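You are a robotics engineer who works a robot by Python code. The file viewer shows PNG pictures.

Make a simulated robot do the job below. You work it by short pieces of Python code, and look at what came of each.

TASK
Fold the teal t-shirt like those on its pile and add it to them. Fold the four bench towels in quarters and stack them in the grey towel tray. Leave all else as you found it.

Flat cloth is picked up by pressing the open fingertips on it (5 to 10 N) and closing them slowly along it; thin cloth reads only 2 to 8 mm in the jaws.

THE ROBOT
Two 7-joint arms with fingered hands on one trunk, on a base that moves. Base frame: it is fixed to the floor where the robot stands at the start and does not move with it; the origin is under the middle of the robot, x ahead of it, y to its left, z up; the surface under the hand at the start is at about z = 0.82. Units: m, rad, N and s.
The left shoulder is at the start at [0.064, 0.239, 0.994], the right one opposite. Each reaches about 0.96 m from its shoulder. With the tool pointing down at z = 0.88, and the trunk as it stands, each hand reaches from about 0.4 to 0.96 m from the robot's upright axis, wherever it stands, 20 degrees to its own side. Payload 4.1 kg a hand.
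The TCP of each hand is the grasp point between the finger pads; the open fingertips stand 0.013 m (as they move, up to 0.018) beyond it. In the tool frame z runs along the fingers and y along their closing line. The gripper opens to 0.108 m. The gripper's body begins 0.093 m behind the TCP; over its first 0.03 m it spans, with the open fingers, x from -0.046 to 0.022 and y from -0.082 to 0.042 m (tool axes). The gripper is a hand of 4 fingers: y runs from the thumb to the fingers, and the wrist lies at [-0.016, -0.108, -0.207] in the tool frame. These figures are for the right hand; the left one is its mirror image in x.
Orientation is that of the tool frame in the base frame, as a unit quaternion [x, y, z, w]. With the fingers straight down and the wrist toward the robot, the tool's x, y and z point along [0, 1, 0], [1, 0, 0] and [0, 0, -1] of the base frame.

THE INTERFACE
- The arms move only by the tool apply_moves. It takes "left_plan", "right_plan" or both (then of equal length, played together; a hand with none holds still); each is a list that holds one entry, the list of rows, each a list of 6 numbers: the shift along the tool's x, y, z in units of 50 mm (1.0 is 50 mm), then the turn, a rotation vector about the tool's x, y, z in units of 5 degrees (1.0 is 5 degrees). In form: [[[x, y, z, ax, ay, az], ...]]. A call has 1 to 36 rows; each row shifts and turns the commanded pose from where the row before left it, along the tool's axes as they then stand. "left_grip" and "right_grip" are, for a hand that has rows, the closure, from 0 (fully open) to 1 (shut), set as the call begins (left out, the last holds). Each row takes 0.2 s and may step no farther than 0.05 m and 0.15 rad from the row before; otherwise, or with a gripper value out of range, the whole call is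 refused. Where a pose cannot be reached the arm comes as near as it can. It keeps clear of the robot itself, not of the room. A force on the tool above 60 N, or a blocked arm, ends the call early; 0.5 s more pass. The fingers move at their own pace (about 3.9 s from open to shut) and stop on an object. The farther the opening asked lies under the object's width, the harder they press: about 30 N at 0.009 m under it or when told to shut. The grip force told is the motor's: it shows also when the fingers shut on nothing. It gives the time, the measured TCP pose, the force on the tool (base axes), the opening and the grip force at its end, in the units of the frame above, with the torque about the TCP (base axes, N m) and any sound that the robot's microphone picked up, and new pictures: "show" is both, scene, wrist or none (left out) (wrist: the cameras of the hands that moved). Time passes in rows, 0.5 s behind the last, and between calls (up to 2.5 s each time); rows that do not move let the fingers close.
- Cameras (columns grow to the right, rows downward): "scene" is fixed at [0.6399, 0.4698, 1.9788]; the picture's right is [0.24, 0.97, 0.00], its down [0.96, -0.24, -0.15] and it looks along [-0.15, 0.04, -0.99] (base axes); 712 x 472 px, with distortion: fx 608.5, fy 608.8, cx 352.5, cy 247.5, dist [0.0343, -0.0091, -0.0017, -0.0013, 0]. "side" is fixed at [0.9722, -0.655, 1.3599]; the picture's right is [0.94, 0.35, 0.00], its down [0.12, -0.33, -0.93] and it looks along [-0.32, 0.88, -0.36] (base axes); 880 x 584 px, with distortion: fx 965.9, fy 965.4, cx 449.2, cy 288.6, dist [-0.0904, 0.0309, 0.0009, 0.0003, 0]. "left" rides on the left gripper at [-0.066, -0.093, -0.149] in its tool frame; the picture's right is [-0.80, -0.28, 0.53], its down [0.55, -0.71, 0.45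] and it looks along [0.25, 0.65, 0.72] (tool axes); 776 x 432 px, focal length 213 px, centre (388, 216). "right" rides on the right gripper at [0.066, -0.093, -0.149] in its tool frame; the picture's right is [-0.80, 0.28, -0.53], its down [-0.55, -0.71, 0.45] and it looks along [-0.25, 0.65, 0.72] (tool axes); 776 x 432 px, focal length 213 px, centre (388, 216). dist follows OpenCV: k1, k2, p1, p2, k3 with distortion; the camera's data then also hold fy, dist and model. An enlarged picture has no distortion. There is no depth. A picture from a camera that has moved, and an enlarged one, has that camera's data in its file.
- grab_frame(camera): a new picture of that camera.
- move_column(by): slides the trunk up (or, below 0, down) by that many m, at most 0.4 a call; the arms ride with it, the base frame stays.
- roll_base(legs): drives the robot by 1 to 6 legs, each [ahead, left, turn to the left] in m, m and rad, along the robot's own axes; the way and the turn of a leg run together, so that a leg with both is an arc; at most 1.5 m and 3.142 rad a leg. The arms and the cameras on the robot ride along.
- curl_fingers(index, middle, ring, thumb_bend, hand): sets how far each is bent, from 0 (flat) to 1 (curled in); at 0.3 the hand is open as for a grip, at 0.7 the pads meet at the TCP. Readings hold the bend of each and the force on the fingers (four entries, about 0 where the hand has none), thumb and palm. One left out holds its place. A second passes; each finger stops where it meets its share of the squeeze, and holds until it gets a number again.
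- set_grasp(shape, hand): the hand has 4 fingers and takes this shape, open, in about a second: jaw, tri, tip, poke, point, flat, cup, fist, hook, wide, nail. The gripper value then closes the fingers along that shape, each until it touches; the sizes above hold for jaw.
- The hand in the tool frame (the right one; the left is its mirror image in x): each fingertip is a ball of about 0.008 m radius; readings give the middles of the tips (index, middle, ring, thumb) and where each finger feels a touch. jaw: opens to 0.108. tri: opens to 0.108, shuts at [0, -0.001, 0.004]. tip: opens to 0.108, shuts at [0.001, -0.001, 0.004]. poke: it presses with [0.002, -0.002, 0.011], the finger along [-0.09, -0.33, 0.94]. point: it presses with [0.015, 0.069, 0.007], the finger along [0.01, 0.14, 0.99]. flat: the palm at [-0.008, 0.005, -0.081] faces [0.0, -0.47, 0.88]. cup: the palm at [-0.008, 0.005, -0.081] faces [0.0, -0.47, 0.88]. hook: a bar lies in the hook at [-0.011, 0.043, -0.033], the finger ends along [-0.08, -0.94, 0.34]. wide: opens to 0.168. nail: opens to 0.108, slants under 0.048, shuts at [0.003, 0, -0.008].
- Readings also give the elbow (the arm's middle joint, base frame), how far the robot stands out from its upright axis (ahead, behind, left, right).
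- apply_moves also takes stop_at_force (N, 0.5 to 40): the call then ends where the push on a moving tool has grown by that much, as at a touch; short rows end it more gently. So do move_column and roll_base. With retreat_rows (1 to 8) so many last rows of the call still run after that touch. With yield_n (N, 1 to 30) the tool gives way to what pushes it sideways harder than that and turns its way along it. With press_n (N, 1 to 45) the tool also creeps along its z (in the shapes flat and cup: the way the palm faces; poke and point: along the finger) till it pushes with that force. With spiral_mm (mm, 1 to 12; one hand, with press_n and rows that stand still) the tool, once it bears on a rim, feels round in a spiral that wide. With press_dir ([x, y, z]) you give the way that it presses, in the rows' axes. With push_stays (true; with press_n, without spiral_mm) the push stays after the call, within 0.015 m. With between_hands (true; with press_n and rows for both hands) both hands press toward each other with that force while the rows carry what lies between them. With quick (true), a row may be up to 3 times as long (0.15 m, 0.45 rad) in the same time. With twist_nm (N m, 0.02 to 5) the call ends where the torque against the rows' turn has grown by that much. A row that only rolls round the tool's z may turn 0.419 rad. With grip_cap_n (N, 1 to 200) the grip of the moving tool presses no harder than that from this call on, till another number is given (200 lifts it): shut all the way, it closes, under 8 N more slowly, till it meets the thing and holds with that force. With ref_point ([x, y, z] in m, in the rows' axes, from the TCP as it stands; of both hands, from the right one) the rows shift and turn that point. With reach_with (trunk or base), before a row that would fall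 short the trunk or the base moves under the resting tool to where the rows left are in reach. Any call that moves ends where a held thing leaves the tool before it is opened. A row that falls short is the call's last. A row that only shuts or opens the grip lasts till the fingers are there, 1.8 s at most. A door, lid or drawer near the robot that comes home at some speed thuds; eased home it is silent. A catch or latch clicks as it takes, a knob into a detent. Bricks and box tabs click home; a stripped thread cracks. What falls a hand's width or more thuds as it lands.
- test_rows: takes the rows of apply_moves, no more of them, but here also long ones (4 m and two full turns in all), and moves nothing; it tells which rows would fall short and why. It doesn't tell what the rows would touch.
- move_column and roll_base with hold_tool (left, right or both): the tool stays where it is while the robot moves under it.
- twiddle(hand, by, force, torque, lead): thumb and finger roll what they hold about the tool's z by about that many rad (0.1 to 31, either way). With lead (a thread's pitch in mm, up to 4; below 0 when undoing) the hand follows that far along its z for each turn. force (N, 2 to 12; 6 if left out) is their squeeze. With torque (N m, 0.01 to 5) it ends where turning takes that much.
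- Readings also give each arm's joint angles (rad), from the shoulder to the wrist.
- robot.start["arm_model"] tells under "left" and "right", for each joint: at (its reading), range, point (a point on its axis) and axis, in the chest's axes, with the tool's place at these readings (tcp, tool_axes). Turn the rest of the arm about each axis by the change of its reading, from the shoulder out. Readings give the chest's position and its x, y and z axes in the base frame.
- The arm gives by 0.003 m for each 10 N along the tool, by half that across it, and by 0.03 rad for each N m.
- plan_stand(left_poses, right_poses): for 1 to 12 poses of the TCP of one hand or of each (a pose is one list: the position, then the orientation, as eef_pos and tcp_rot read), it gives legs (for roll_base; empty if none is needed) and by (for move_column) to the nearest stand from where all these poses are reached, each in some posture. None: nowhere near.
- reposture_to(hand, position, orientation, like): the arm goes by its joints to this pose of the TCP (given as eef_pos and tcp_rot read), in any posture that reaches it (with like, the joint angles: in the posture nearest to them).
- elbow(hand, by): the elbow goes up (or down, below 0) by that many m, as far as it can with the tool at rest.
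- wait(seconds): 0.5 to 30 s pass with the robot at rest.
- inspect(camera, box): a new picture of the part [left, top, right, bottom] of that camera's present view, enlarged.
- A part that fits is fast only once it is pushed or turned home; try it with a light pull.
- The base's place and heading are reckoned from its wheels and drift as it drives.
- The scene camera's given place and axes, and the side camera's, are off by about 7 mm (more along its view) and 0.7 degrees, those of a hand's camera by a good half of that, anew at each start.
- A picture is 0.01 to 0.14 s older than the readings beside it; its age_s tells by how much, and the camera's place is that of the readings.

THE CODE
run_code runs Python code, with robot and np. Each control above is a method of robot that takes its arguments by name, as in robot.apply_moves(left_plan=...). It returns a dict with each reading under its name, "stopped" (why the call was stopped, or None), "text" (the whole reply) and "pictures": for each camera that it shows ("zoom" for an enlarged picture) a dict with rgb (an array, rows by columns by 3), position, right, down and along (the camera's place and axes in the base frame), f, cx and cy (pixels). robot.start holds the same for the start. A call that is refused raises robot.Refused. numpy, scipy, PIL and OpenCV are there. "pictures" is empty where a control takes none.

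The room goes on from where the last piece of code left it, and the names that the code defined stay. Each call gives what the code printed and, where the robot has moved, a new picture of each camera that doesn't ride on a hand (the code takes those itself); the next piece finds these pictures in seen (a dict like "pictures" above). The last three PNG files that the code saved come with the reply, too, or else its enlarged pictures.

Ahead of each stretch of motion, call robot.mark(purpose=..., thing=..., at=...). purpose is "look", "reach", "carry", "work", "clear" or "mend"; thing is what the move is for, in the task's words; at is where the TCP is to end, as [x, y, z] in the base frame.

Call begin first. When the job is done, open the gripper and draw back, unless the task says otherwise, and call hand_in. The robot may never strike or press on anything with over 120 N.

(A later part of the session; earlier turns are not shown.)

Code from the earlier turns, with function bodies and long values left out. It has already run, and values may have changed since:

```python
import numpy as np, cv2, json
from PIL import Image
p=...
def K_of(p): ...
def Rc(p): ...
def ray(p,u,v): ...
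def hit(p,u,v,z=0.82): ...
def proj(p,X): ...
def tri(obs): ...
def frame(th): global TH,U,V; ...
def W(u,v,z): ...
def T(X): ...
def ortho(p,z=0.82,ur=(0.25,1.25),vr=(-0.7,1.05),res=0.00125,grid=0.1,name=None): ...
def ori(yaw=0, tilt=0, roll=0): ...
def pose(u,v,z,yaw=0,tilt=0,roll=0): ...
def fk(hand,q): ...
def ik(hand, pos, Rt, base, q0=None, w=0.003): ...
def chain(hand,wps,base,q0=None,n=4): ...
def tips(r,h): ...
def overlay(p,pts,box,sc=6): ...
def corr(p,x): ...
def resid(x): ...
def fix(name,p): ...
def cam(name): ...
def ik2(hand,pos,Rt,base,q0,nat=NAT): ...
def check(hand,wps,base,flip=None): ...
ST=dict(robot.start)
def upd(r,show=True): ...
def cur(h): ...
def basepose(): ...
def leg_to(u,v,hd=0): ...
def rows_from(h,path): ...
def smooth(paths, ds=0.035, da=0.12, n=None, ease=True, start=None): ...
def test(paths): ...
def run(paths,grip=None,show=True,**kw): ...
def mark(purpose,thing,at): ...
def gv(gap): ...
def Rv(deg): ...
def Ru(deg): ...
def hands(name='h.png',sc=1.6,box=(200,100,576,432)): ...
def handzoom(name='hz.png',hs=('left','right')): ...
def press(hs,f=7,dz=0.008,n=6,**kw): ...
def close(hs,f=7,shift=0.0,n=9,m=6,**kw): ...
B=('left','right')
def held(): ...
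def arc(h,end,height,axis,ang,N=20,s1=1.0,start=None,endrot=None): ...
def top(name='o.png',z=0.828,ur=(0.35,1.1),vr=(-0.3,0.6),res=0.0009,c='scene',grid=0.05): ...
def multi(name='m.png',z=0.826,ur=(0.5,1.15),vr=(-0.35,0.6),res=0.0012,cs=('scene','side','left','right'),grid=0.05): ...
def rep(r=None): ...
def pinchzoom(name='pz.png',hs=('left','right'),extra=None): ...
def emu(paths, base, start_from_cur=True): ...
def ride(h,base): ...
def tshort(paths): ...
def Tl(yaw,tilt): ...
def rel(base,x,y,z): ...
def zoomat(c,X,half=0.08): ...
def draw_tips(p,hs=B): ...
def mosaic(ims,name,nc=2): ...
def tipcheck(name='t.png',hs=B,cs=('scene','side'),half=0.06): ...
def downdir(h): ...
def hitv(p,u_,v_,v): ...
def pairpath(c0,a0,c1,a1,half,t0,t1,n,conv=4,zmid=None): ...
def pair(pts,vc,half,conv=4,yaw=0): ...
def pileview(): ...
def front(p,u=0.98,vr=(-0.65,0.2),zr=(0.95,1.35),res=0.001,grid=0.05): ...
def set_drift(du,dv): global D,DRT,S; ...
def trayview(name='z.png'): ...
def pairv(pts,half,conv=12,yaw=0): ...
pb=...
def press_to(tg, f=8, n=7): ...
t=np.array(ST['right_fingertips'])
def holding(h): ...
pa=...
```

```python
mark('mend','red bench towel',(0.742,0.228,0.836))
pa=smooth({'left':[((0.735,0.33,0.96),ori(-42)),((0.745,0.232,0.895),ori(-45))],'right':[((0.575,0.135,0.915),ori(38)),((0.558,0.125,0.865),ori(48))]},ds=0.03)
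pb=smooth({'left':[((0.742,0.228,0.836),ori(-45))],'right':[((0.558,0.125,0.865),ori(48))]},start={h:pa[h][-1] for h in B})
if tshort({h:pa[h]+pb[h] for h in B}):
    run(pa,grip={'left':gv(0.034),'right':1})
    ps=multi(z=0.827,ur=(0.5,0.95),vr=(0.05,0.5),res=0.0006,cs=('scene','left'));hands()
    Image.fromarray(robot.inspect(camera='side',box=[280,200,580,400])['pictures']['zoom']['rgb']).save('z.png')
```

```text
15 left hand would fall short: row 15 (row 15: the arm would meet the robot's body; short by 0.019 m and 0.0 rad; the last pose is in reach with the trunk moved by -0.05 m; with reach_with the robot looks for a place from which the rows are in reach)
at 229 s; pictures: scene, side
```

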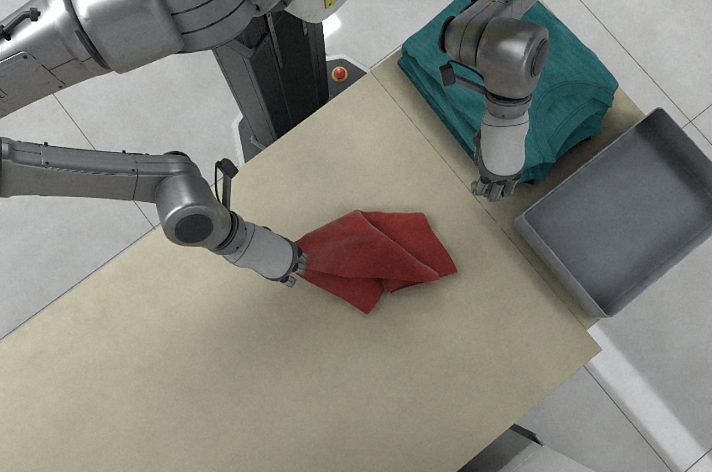

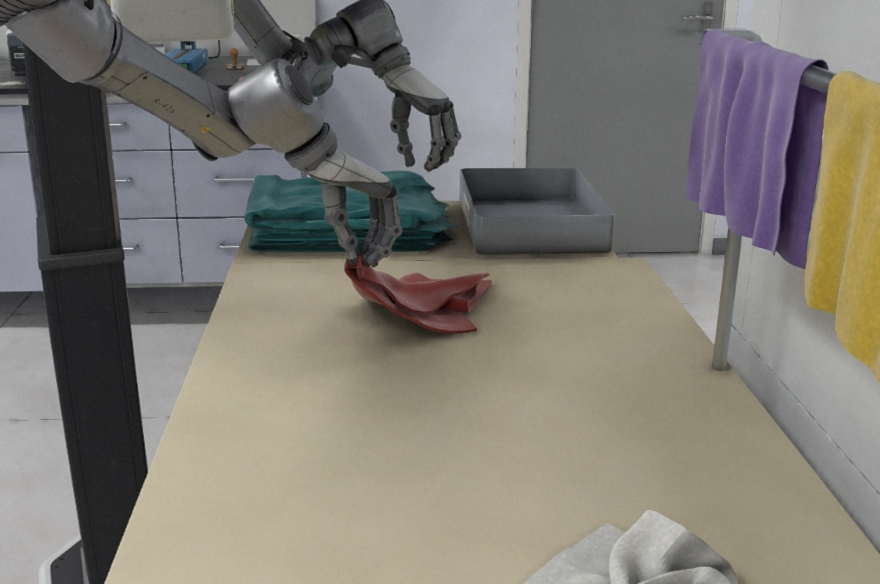

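```python
r=upd(robot.roll_base(legs=[leg_to(0.17,0.28,0)],hold_tool='both'));print(basepose())
pa=smooth({'left':[((0.735,0.33,0.96),ori(-42)),((0.745,0.232,0.895),ori(-45))],'right':[((0.575,0.135,0.915),ori(38)),((0.558,0.125,0.865),ori(48))]},ds=0.03)
pb=smooth({'left':[((0.742,0.228,0.836),ori(-45))],'right':[((0.558,0.125,0.865),ori(48))]},start={h:pa[h][-1] for h in B})
if not r['stopped'] and tshort({h:pa[h]+pb[h] for h in B}):
    run(pa,grip={'left':gv(0.034),'right':1})
    ps=multi(z=0.827,ur=(0.5,0.95),vr=(0.05,0.5),res=0.0006,cs=('scene','left'));hands()
    Image.fromarray(robot.inspect(camera='side',box=[280,200,580,400])['pictures']['zoom']['rgb']).save('z.png')
```

```text
t 234.7 stopped None
  l [0.7018 0.4939 0.9969] F [-0.2 -0.1  0.9] gap 0.0239 sep 0.0394 0.0406 lowtip 0.9845 elb [0.39 0.82 1.18] q [ 0.4  1.  -0.8  2.2  0.6 -1.1  0.6]
  r [0.5978 0.1533 0.9574] F [-0.1 -0.8  0.3] gap 0.0013 sep 0.0169 0.0139 lowtip 0.9441 elb [ 0.34 -0.19  1.11] q [ 0.2  0.8 -1.   2.4  0.1 -1.3  0.9]
(np.float64(0.16925054447670024), np.float64(0.28682659080765255), np.float64(-0.7087303996362482), 1.3893)
15 every row is in reach
t 237.6 stopped None
  l [0.7451 0.23   0.8946] F [0.7 0.6 3. ] gap 0.0322 sep 0.0486 0.0498 lowtip 0.8829 elb [0.49 0.6  1.1 ] q [ 0.6  0.3 -1.1  1.7  0.4 -1.   0.5]
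  r [0.5579 0.1233 0.8648] F [1.9 1.  1.1] gap 0.0016 sep 0.0169 0.0143 lowtip 0.8517 elb [ 0.31 -0.24  1.15] q [ 0.2  0.9 -1.1  2.2  0.2 -0.8  0.5]
at 238 s; pictures: scene, side, m.png, h.png, z.png
```

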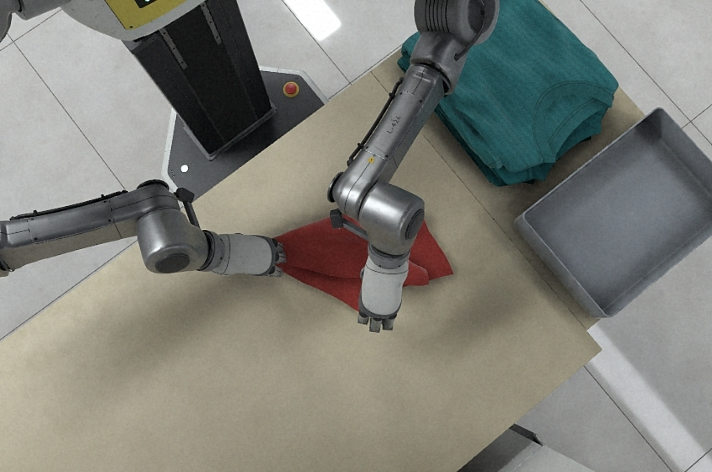

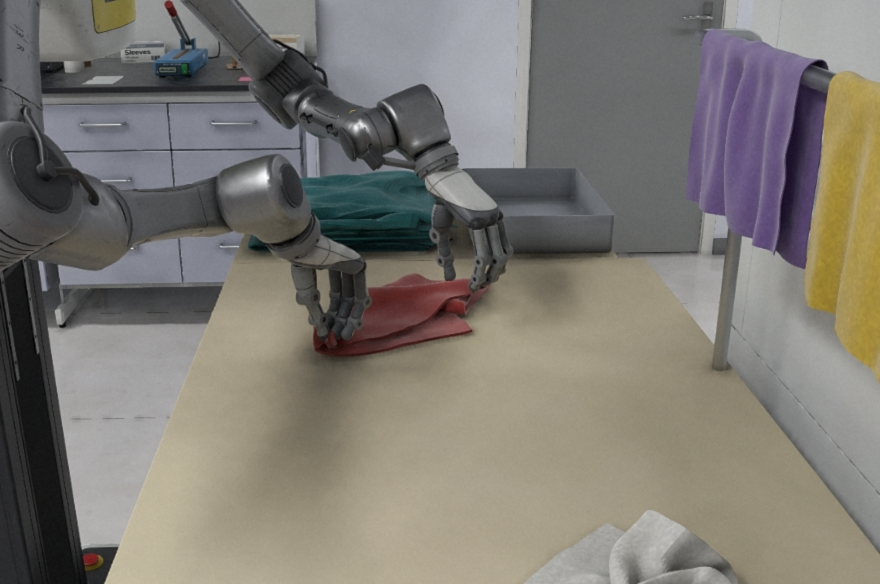

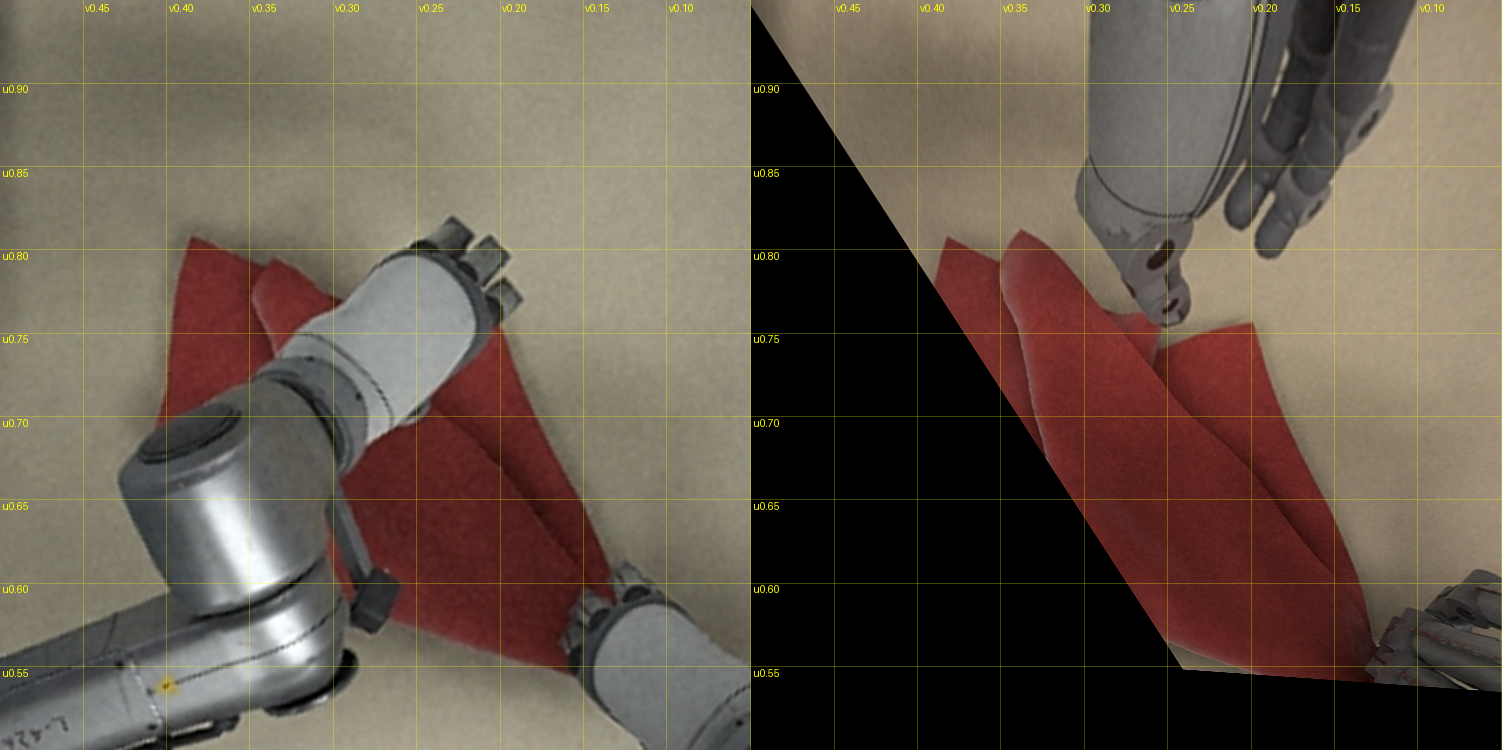

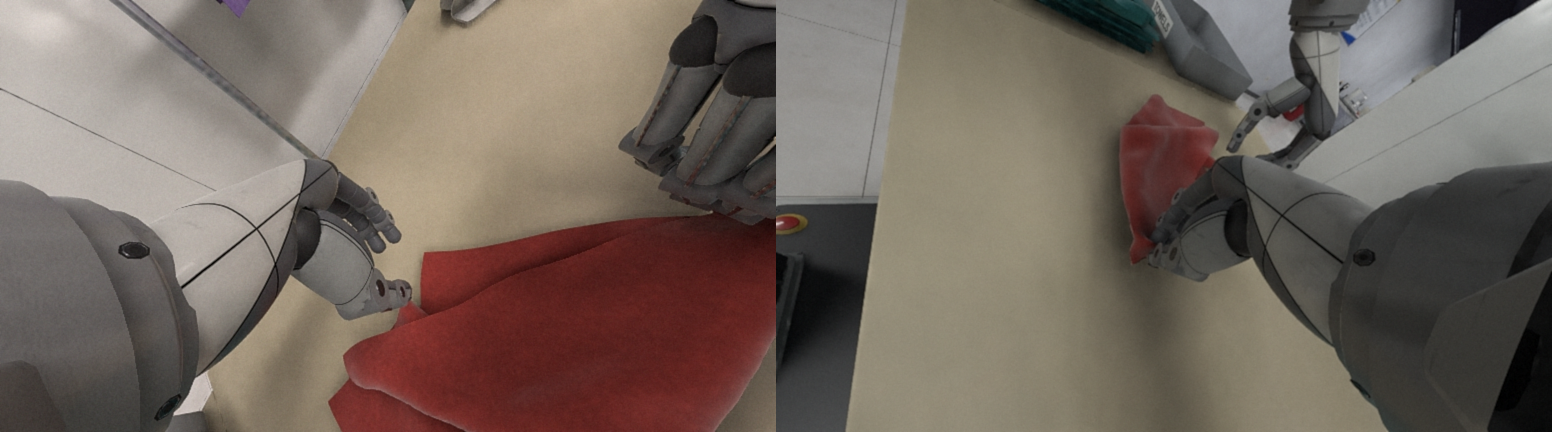

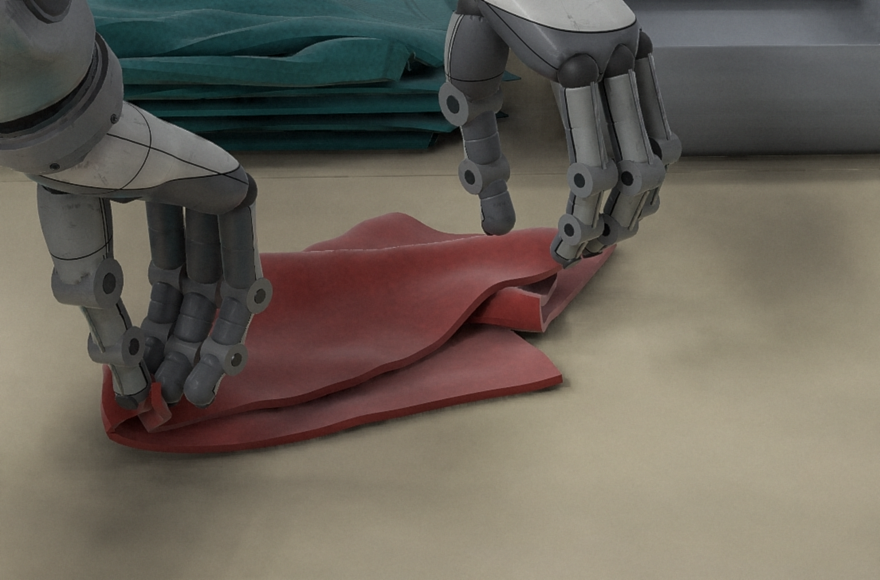

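```python
pa=smooth({'left':[((0.731,0.214,0.86),ori(-31)),((0.724,0.2165,0.843),ori(-29))]},ds=0.018)
if tshort(pa):
    run(pa,show=False)
    press_to({'left':((0.724,0.2165,0.835),ori(-29))},11)
    print([np.round(T(x),4) for x in tips(ST,'left')])
    close(('left',),12,0.0,n=10,m=4);print(holding('left'))
    pinchzoom(hs=('left',),name='a.png');Image.fromarray(robot.inspect(camera='side',box=[380,260,540,370])['pictures']['zoom']['rgb']).save('z.png')
```

```text
5 every row is in reach
t 241.0 stopped None
  l [0.7241 0.2163 0.8361] F [-2.2  1.3 10.3] gap 0.0335 sep 0.0482 0.0478 lowtip 0.8233 elb [0.44 0.56 1.06] q [ 0.5  0.2 -1.1  1.5  0.  -1.   0.8]
  r [0.5574 0.1236 0.8651] F [1.4 0.7 0.1] gap 0.0016 sep 0.0169 0.0143 lowtip 0.8520 elb [ 0.31 -0.24  1.15] q [ 0.2  0.9 -1.1  2.2  0.2 -0.8  0.5]
[array([0.7409, 0.1976, 0.8313]), array([0.7492, 0.2134, 0.8327]), array([0.7595, 0.2284, 0.8358]), array([0.7038, 0.2301, 0.8321])]
t 245.5 stopped None
  l [0.7235 0.2163 0.8345] F [-2.7  3.  12.7] gap 0.0 sep 0.0051 -0.0009 lowtip 0.8231 elb [0.44 0.56 1.06] q [ 0.5  0.2 -1.1  1.5  0.  -1.   0.8]
  r [0.5575 0.1237 0.8652] F [1.7 0.7 0. ] gap 0.0016 sep 0.0169 0.0143 lowtip 0.8521 elb [ 0.31 -0.24  1.15] q [ 0.2  0.9 -1.1  2.2  0.2 -0.8  0.5]
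False
at 246 s; pictures: scene, side, a.png, z.png
```

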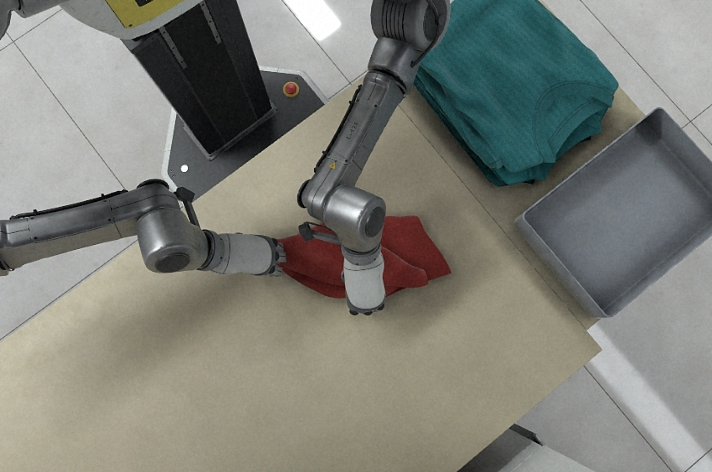

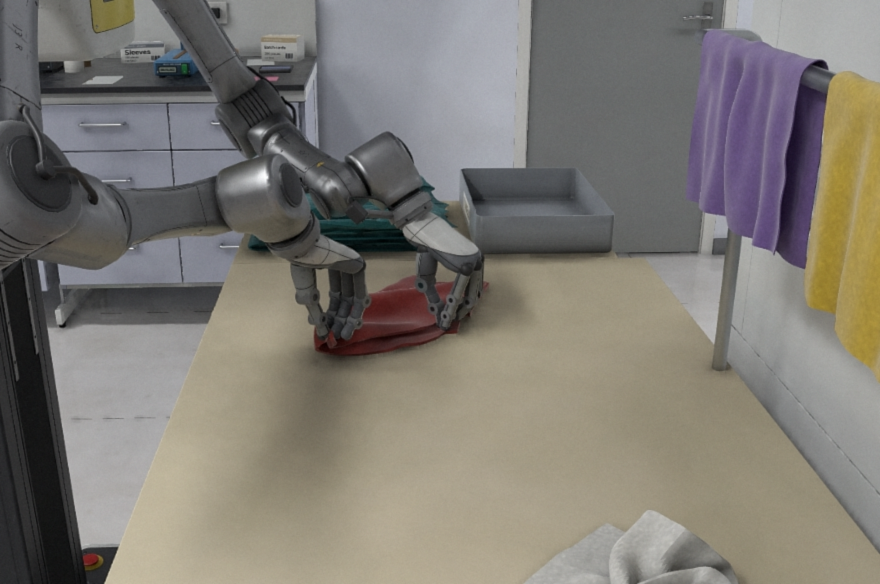

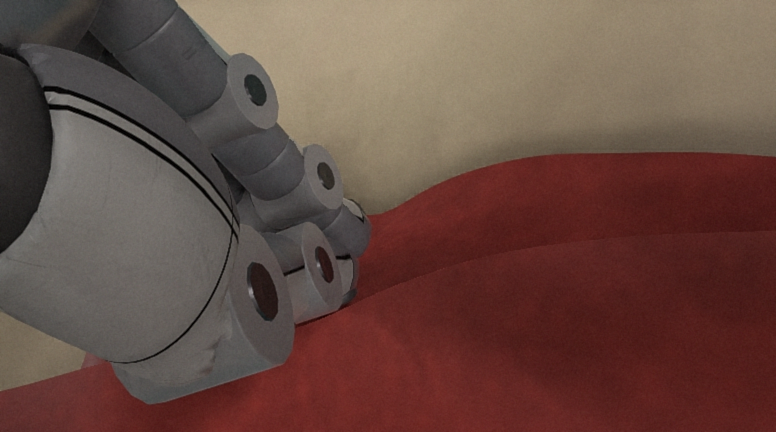

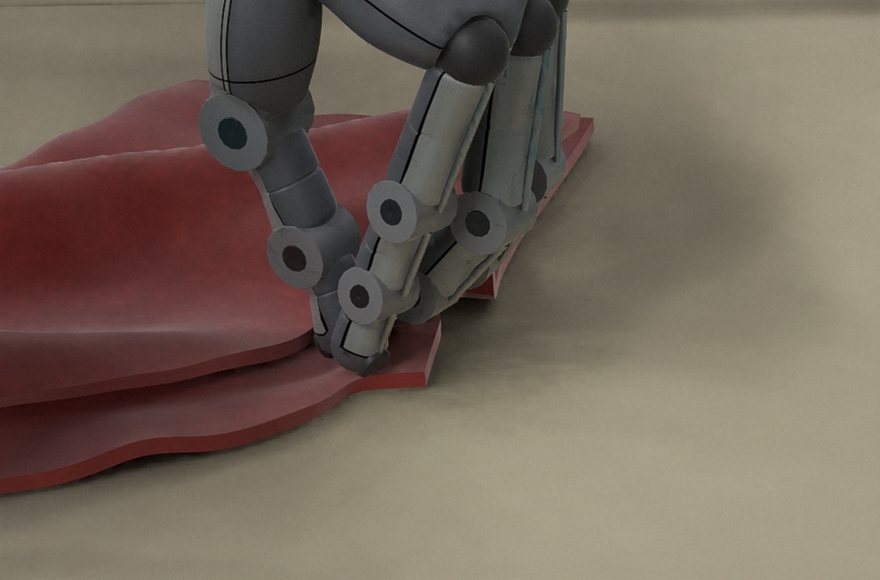

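```python
import inspect as _i
print(cur('left'),cur('right'))
print(basepose())
```

```text
(array([0.7235, 0.2163, 0.8345]), Rotation.from_matrix(array([[ 0.0862,  0.9963,  0.0043],
                            [ 0.9963, -0.0862,  0.0012],
                            [ 0.0016,  0.0042, -1.    ]]))) (array([0.5575, 0.1237, 0.8652]), Rotation.from_matrix(array([[-0.9514,  0.3081,  0.0003],
                            [ 0.3081,  0.9513,  0.002 ],
                            [ 0.0003,  0.002 , -1.    ]])))
(np.float64(0.16925054447670024), np.float64(0.28682659080765255), np.float64(-0.7087303996362482), 1.3892)
at 246 s; pictures: none, as the robot has not moved
```

```python
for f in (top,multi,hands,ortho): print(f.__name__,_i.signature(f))
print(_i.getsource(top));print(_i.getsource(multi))
multi(0.825,(0.45,1.0),(-0.05,0.55),0.001)
hands()
p=cam('scene');Image.fromarray(p['rgb']).resize((1424,944)).save('s.png')
```

```text
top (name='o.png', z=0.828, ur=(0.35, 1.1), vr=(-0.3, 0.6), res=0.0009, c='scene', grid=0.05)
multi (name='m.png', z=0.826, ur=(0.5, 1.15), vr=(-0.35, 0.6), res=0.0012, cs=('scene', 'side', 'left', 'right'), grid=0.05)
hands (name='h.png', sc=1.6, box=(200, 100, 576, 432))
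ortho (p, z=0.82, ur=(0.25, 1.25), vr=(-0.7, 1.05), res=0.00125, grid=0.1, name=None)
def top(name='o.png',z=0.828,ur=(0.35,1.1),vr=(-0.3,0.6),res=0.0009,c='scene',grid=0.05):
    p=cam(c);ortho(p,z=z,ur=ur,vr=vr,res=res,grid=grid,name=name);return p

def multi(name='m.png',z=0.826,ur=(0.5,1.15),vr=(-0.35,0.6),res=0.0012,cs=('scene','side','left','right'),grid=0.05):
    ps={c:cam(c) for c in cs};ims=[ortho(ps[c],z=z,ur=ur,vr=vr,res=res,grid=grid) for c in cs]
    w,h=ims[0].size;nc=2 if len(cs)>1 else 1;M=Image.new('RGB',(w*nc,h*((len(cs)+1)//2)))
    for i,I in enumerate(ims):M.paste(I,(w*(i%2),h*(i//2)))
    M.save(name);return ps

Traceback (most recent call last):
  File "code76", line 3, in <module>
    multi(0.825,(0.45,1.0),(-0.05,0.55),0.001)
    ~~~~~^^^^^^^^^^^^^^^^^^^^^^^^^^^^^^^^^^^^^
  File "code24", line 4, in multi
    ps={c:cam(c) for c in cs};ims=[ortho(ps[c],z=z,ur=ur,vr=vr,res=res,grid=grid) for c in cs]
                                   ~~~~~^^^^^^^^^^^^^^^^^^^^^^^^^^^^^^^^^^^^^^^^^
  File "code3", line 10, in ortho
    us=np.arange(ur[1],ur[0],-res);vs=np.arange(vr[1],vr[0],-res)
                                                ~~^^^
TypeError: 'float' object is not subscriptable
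at 246 s; pictures: none, as the robot has not moved
```

```python
ps=multi(z=0.825,ur=(0.45,1.0),vr=(-0.05,0.55),res=0.0008)
hands()
p=cam('scene');Image.fromarray(p['rgb']).resize((1424,944)).save('s.png')
```

```text
at 246 s; pictures: m.png, h.png, s.png
```

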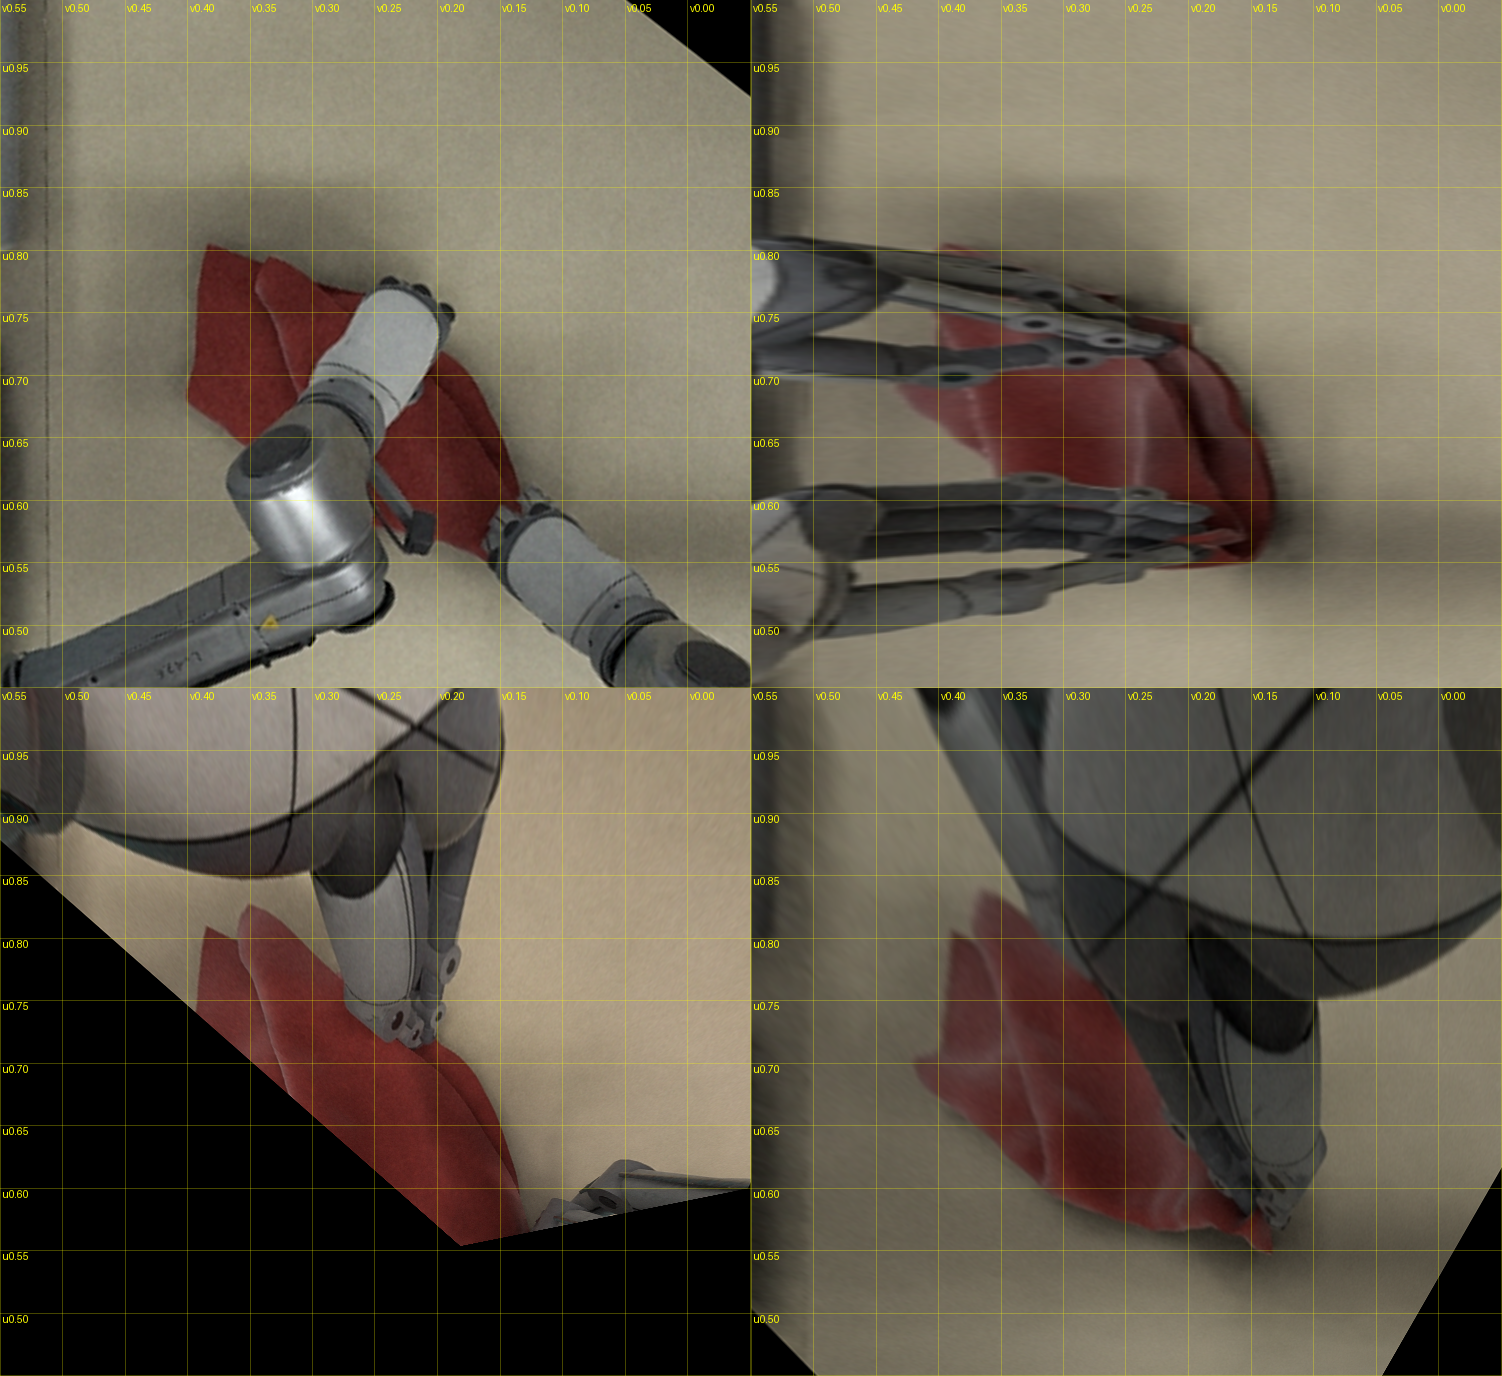

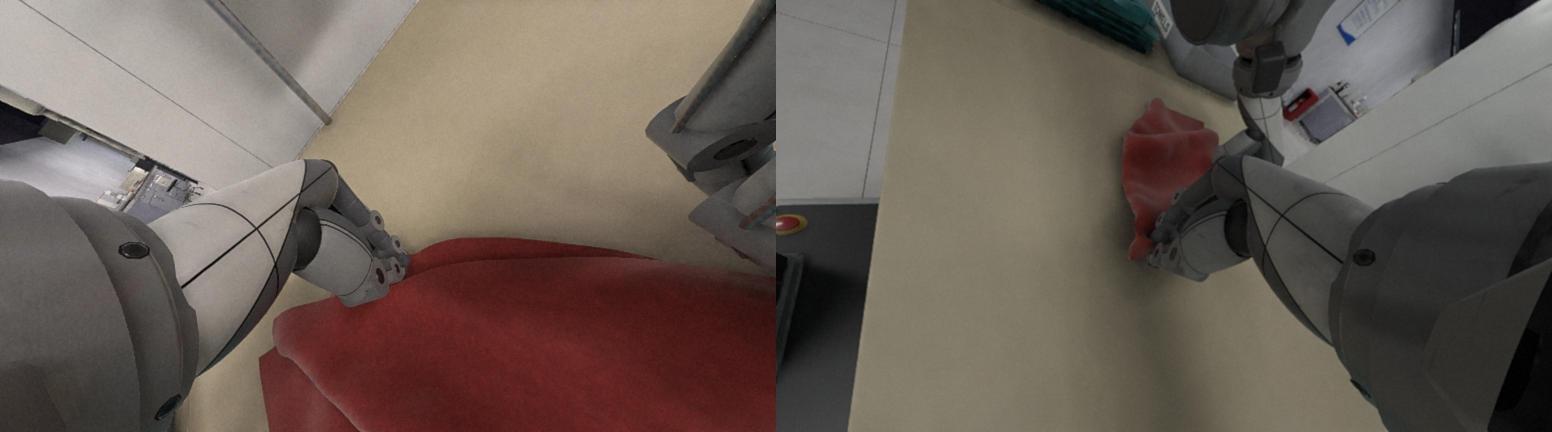

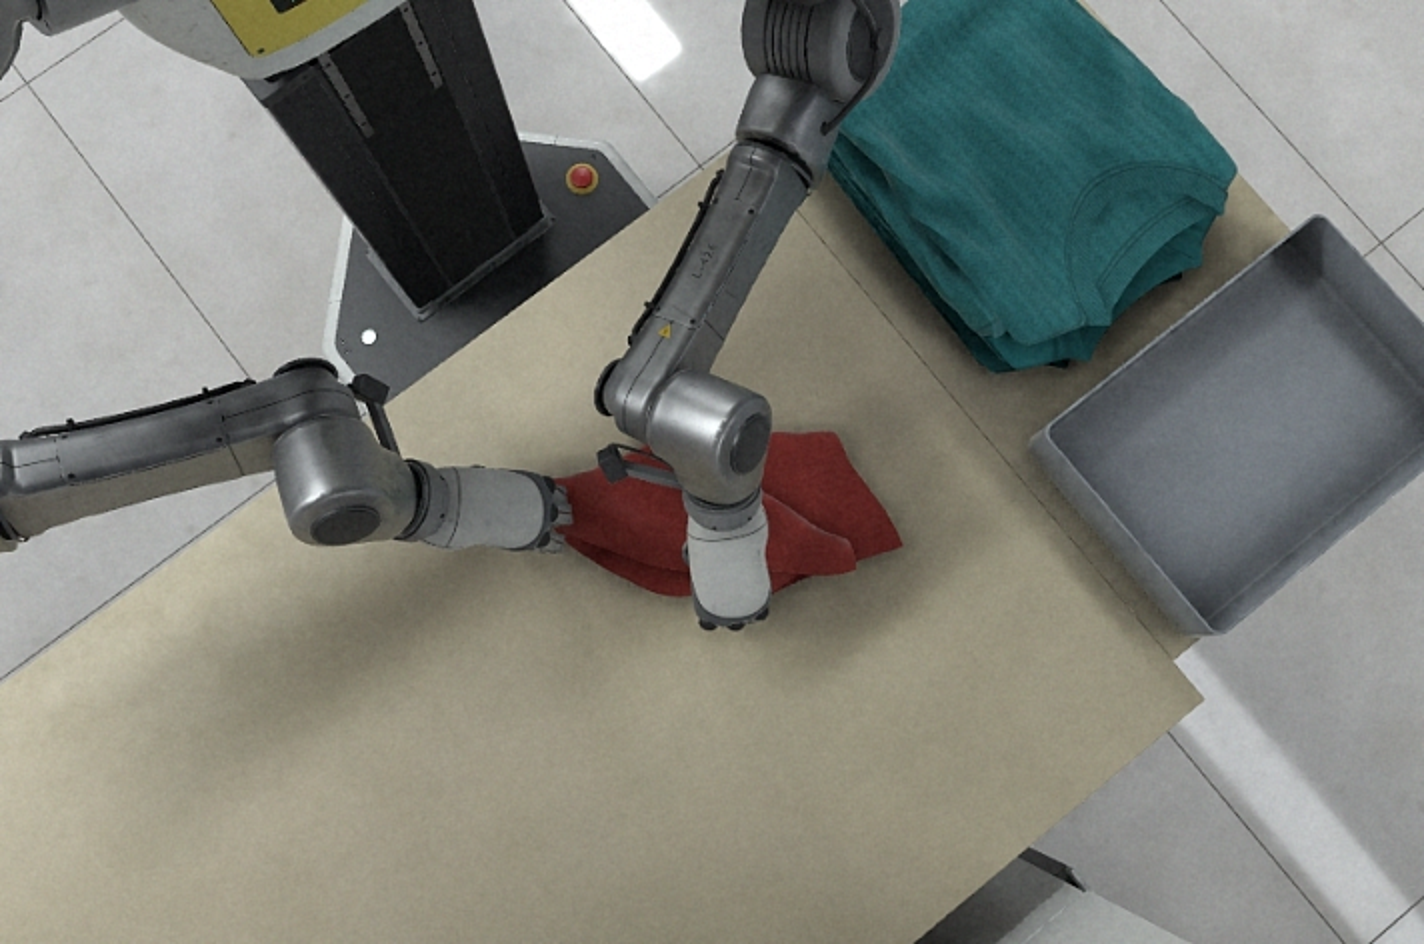

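```python
a=zoomat('side',W(0.69,0.22,0.84),0.14)
Image.fromarray(a['rgb']).save('a.png')
b=zoomat('side',W(0.73,0.21,0.83),0.05)
Image.fromarray(b['rgb']).save('b.png')
pinchzoom()
rep()
```

```text
t 245.5 stopped None
  l [0.7235 0.2163 0.8345] F [-2.7  3.  12.7] gap 0.0 sep 0.0051 -0.0009 lowtip 0.8231 elb [0.44 0.56 1.06] q [ 0.5  0.2 -1.1  1.5  0.  -1.   0.8]
  r [0.5575 0.1237 0.8652] F [1.7 0.7 0. ] gap 0.0016 sep 0.0169 0.0143 lowtip 0.8521 elb [ 0.31 -0.24  1.15] q [ 0.2  0.9 -1.1  2.2  0.2 -0.8  0.5]
at 246 s; pictures: a.png, b.png, pz.png
```

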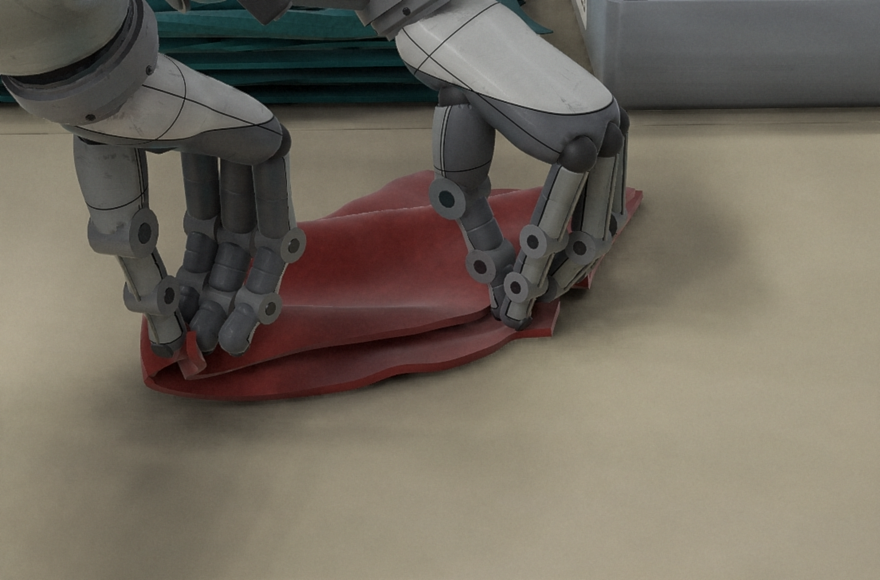

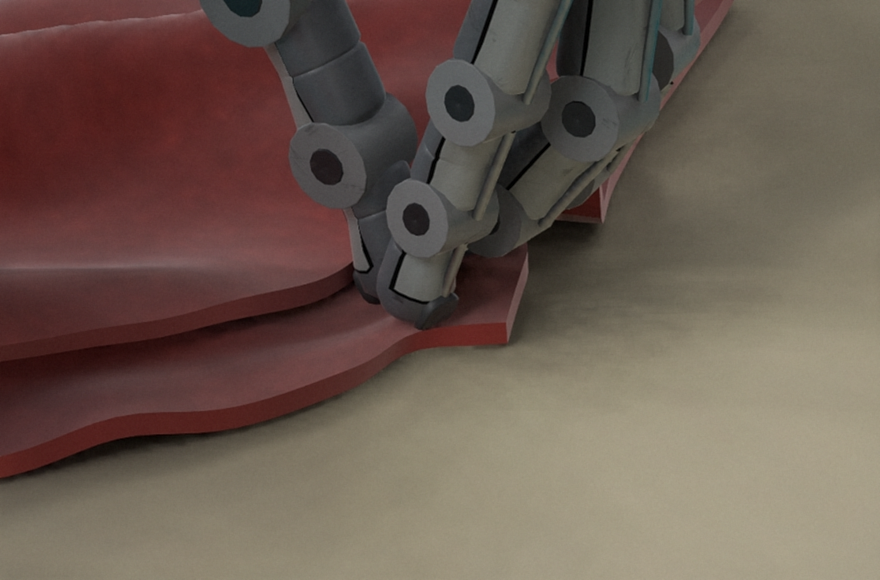

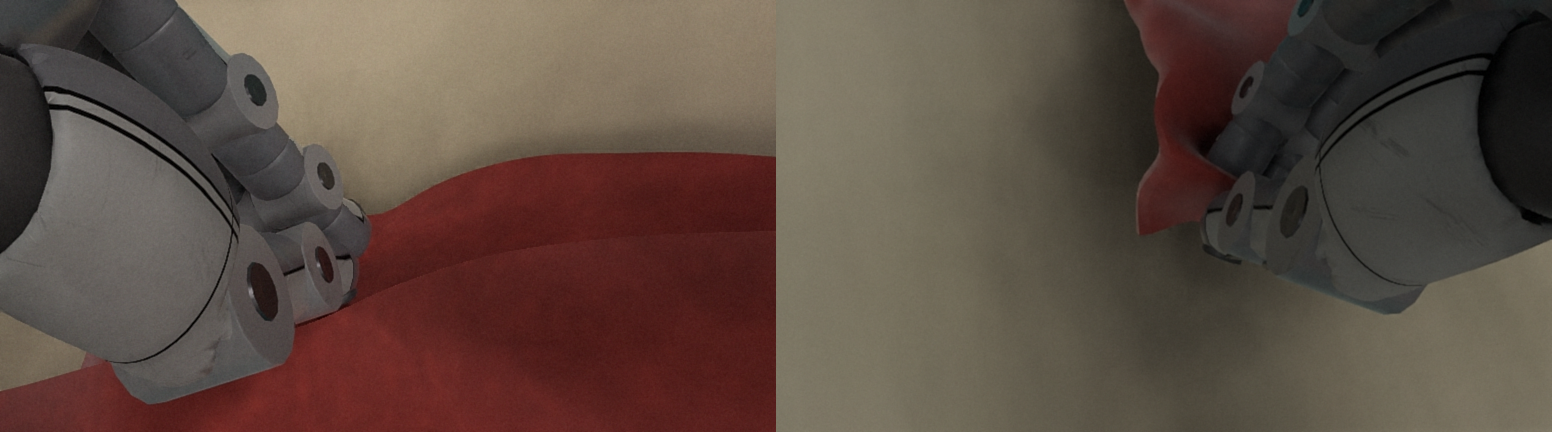

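```python
print(ST['text'] if 'text' in ST else ST.keys())
print(np.round(tips(ST,'left'),4))
```

```text
clock: 0.0
left_eef_pos: [0.4081, 0.537, 0.9441]
left_tcp_rot: [0.707, 0.707, -0.001, 0.001]
left_contact_force: [0.0, 0.0, 0.0]
left_wrist_torque: [0.0, 0.0, 0.0]
left_finger_gap: 0.1076
left_grip_force: 0.0
left_shape: jaw
left_bend: [0.3, 0.3, 0.3, 0.3]
left_finger forces: [0.0, 0.0, 0.0, 0.0, 0.0, 0.1]
left_fingertips: [[-0.0091, 0.0609, 0.0039], [0.0092, 0.0618, 0.0037], [0.0281, 0.0623, -0.0001], [0.006, -0.0613, 0.0018]]
left_joint angles: [-0.288, 1.358, 0.92, 2.281, 1.517, -1.613, 0.48]
left_elbow: [0.035, 0.618, 0.939]
right_eef_pos: [0.5763, 0.0078, 0.9385]
right_tcp_rot: [0.707, 0.707, -0.001, -0.001]
right_contact_force: [0.0, 0.0, 0.0]
right_wrist_torque: [0.0, 0.0, 0.0]
right_finger_gap: 0.1079
right_grip_force: 0.2
right_shape: jaw
right_bend: [0.3, 0.3, 0.3, 0.3]
right_finger forces: [0.1, 0.0, 0.0, 0.1, 0.0, 0.0]
right_fingertips: [[0.0098, 0.0612, 0.0033], [-0.0097, 0.0623, 0.0046], [-0.0285, 0.0619, -0.0001], [-0.0071, -0.0615, 0.0024]]
right_joint angles: [1.614, 0.682, -0.967, 1.777, -2.004, 1.751, -1.822]
right_elbow: [0.455, -0.336, 1.083]
trunk travel left (down, up): [-0.5, 0.44]
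robot x, y, heading: [-0.0013, 0.0015, -0.0]
stands out: [0.66, 0.29, 0.69, 0.4]
chest position: [0.003, 0.0019, 0.9933]
chest axes: [[1.0, 0.0, -0.0031], [0.0, 1.0, -0.0019], [0.0031, 0.0019, 1.0]]
[[0.5685 0.4863 0.8311]
 [0.5641 0.5052 0.8342]
 [0.5733 0.522  0.8345]
 [0.564  0.4934 0.8336]]
at 246 s; pictures: none, as the robot has not moved
```

```python
for k,v in ST.items():
    if k.startswith('left') : print(k,v)
print(np.round([T(x) for x in tips(ST,'left')],4))
```

```text
left_eef_pos [0.5712, 0.4939, 0.8345]
left_tcp_rot [0.737, 0.676, 0.002, 0.001]
left_contact_force [-3.7, 1.6, 12.7]
left_wrist_torque [0.18, 0.19, -0.07]
left_finger_gap 0.0
left_grip_force 30.1
left_shape jaw
left_bend [0.71, 0.74, 0.72, 0.67]
left_finger forces [0.0, 0.0, 0.0, 0.1, 0.0, 0.1]
left_fingertips [[-0.0078, -0.002, 0.0034], [0.0106, -0.008, 0.0003], [0.0282, -0.0003, 0.0], [-0.0011, -0.0071, 0.0009]]
left_joint angles [0.463, 0.194, -1.086, 1.504, 0.045, -1.031, 0.785]
left_elbow [0.169, 0.688, 1.055]
left joints allow a turn about the tool's z of [2.269, -0.698]
left_mean force [-3.59, 0.96, 11.95]
left_touch [[-0.0036, 0.0337, 0.0125], [0.0099, 0.0515, -0.0013], None, None]
[[0.7179 0.2105 0.8311]
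 [0.7216 0.2295 0.8342]
 [0.7369 0.2411 0.8345]
 [0.7167 0.2188 0.8336]]
at 246 s; pictures: none, as the robot has not moved
```

```python
p0,R0=cur('left')
e=p0+np.array([0.024,-0.056,0])
mark('mend','red towel',e)
pa=smooth({'left':[(e,ori(-35,1))]},n=7)
r=run(pa,press_n=9)
ps=multi(z=0.825,ur=(0.52,0.87),vr=(0.03,0.43),res=0.0005)
a=zoomat('side',W(0.72,0.19,0.84),0.09);Image.fromarray(a['rgb']).save('a.png')
```

```text
t 247.4 stopped None
  l [0.7484 0.1611 0.835 ] F [-2.4  1.1  8.6] gap 0.0 sep 0.0064 0.0003 lowtip 0.8241 elb [0.47 0.51 1.07] q [ 0.6  0.1 -1.1  1.3  0.1 -0.9  0.7]
  r [0.5578 0.1235 0.8651] F [1.9 0.7 0.1] gap 0.0016 sep 0.0169 0.0143 lowtip 0.8520 elb [ 0.31 -0.24  1.15] q [ 0.2  0.9 -1.1  2.2  0.2 -0.8  0.5]
at 247 s; pictures: scene, side, m.png, a.png
```

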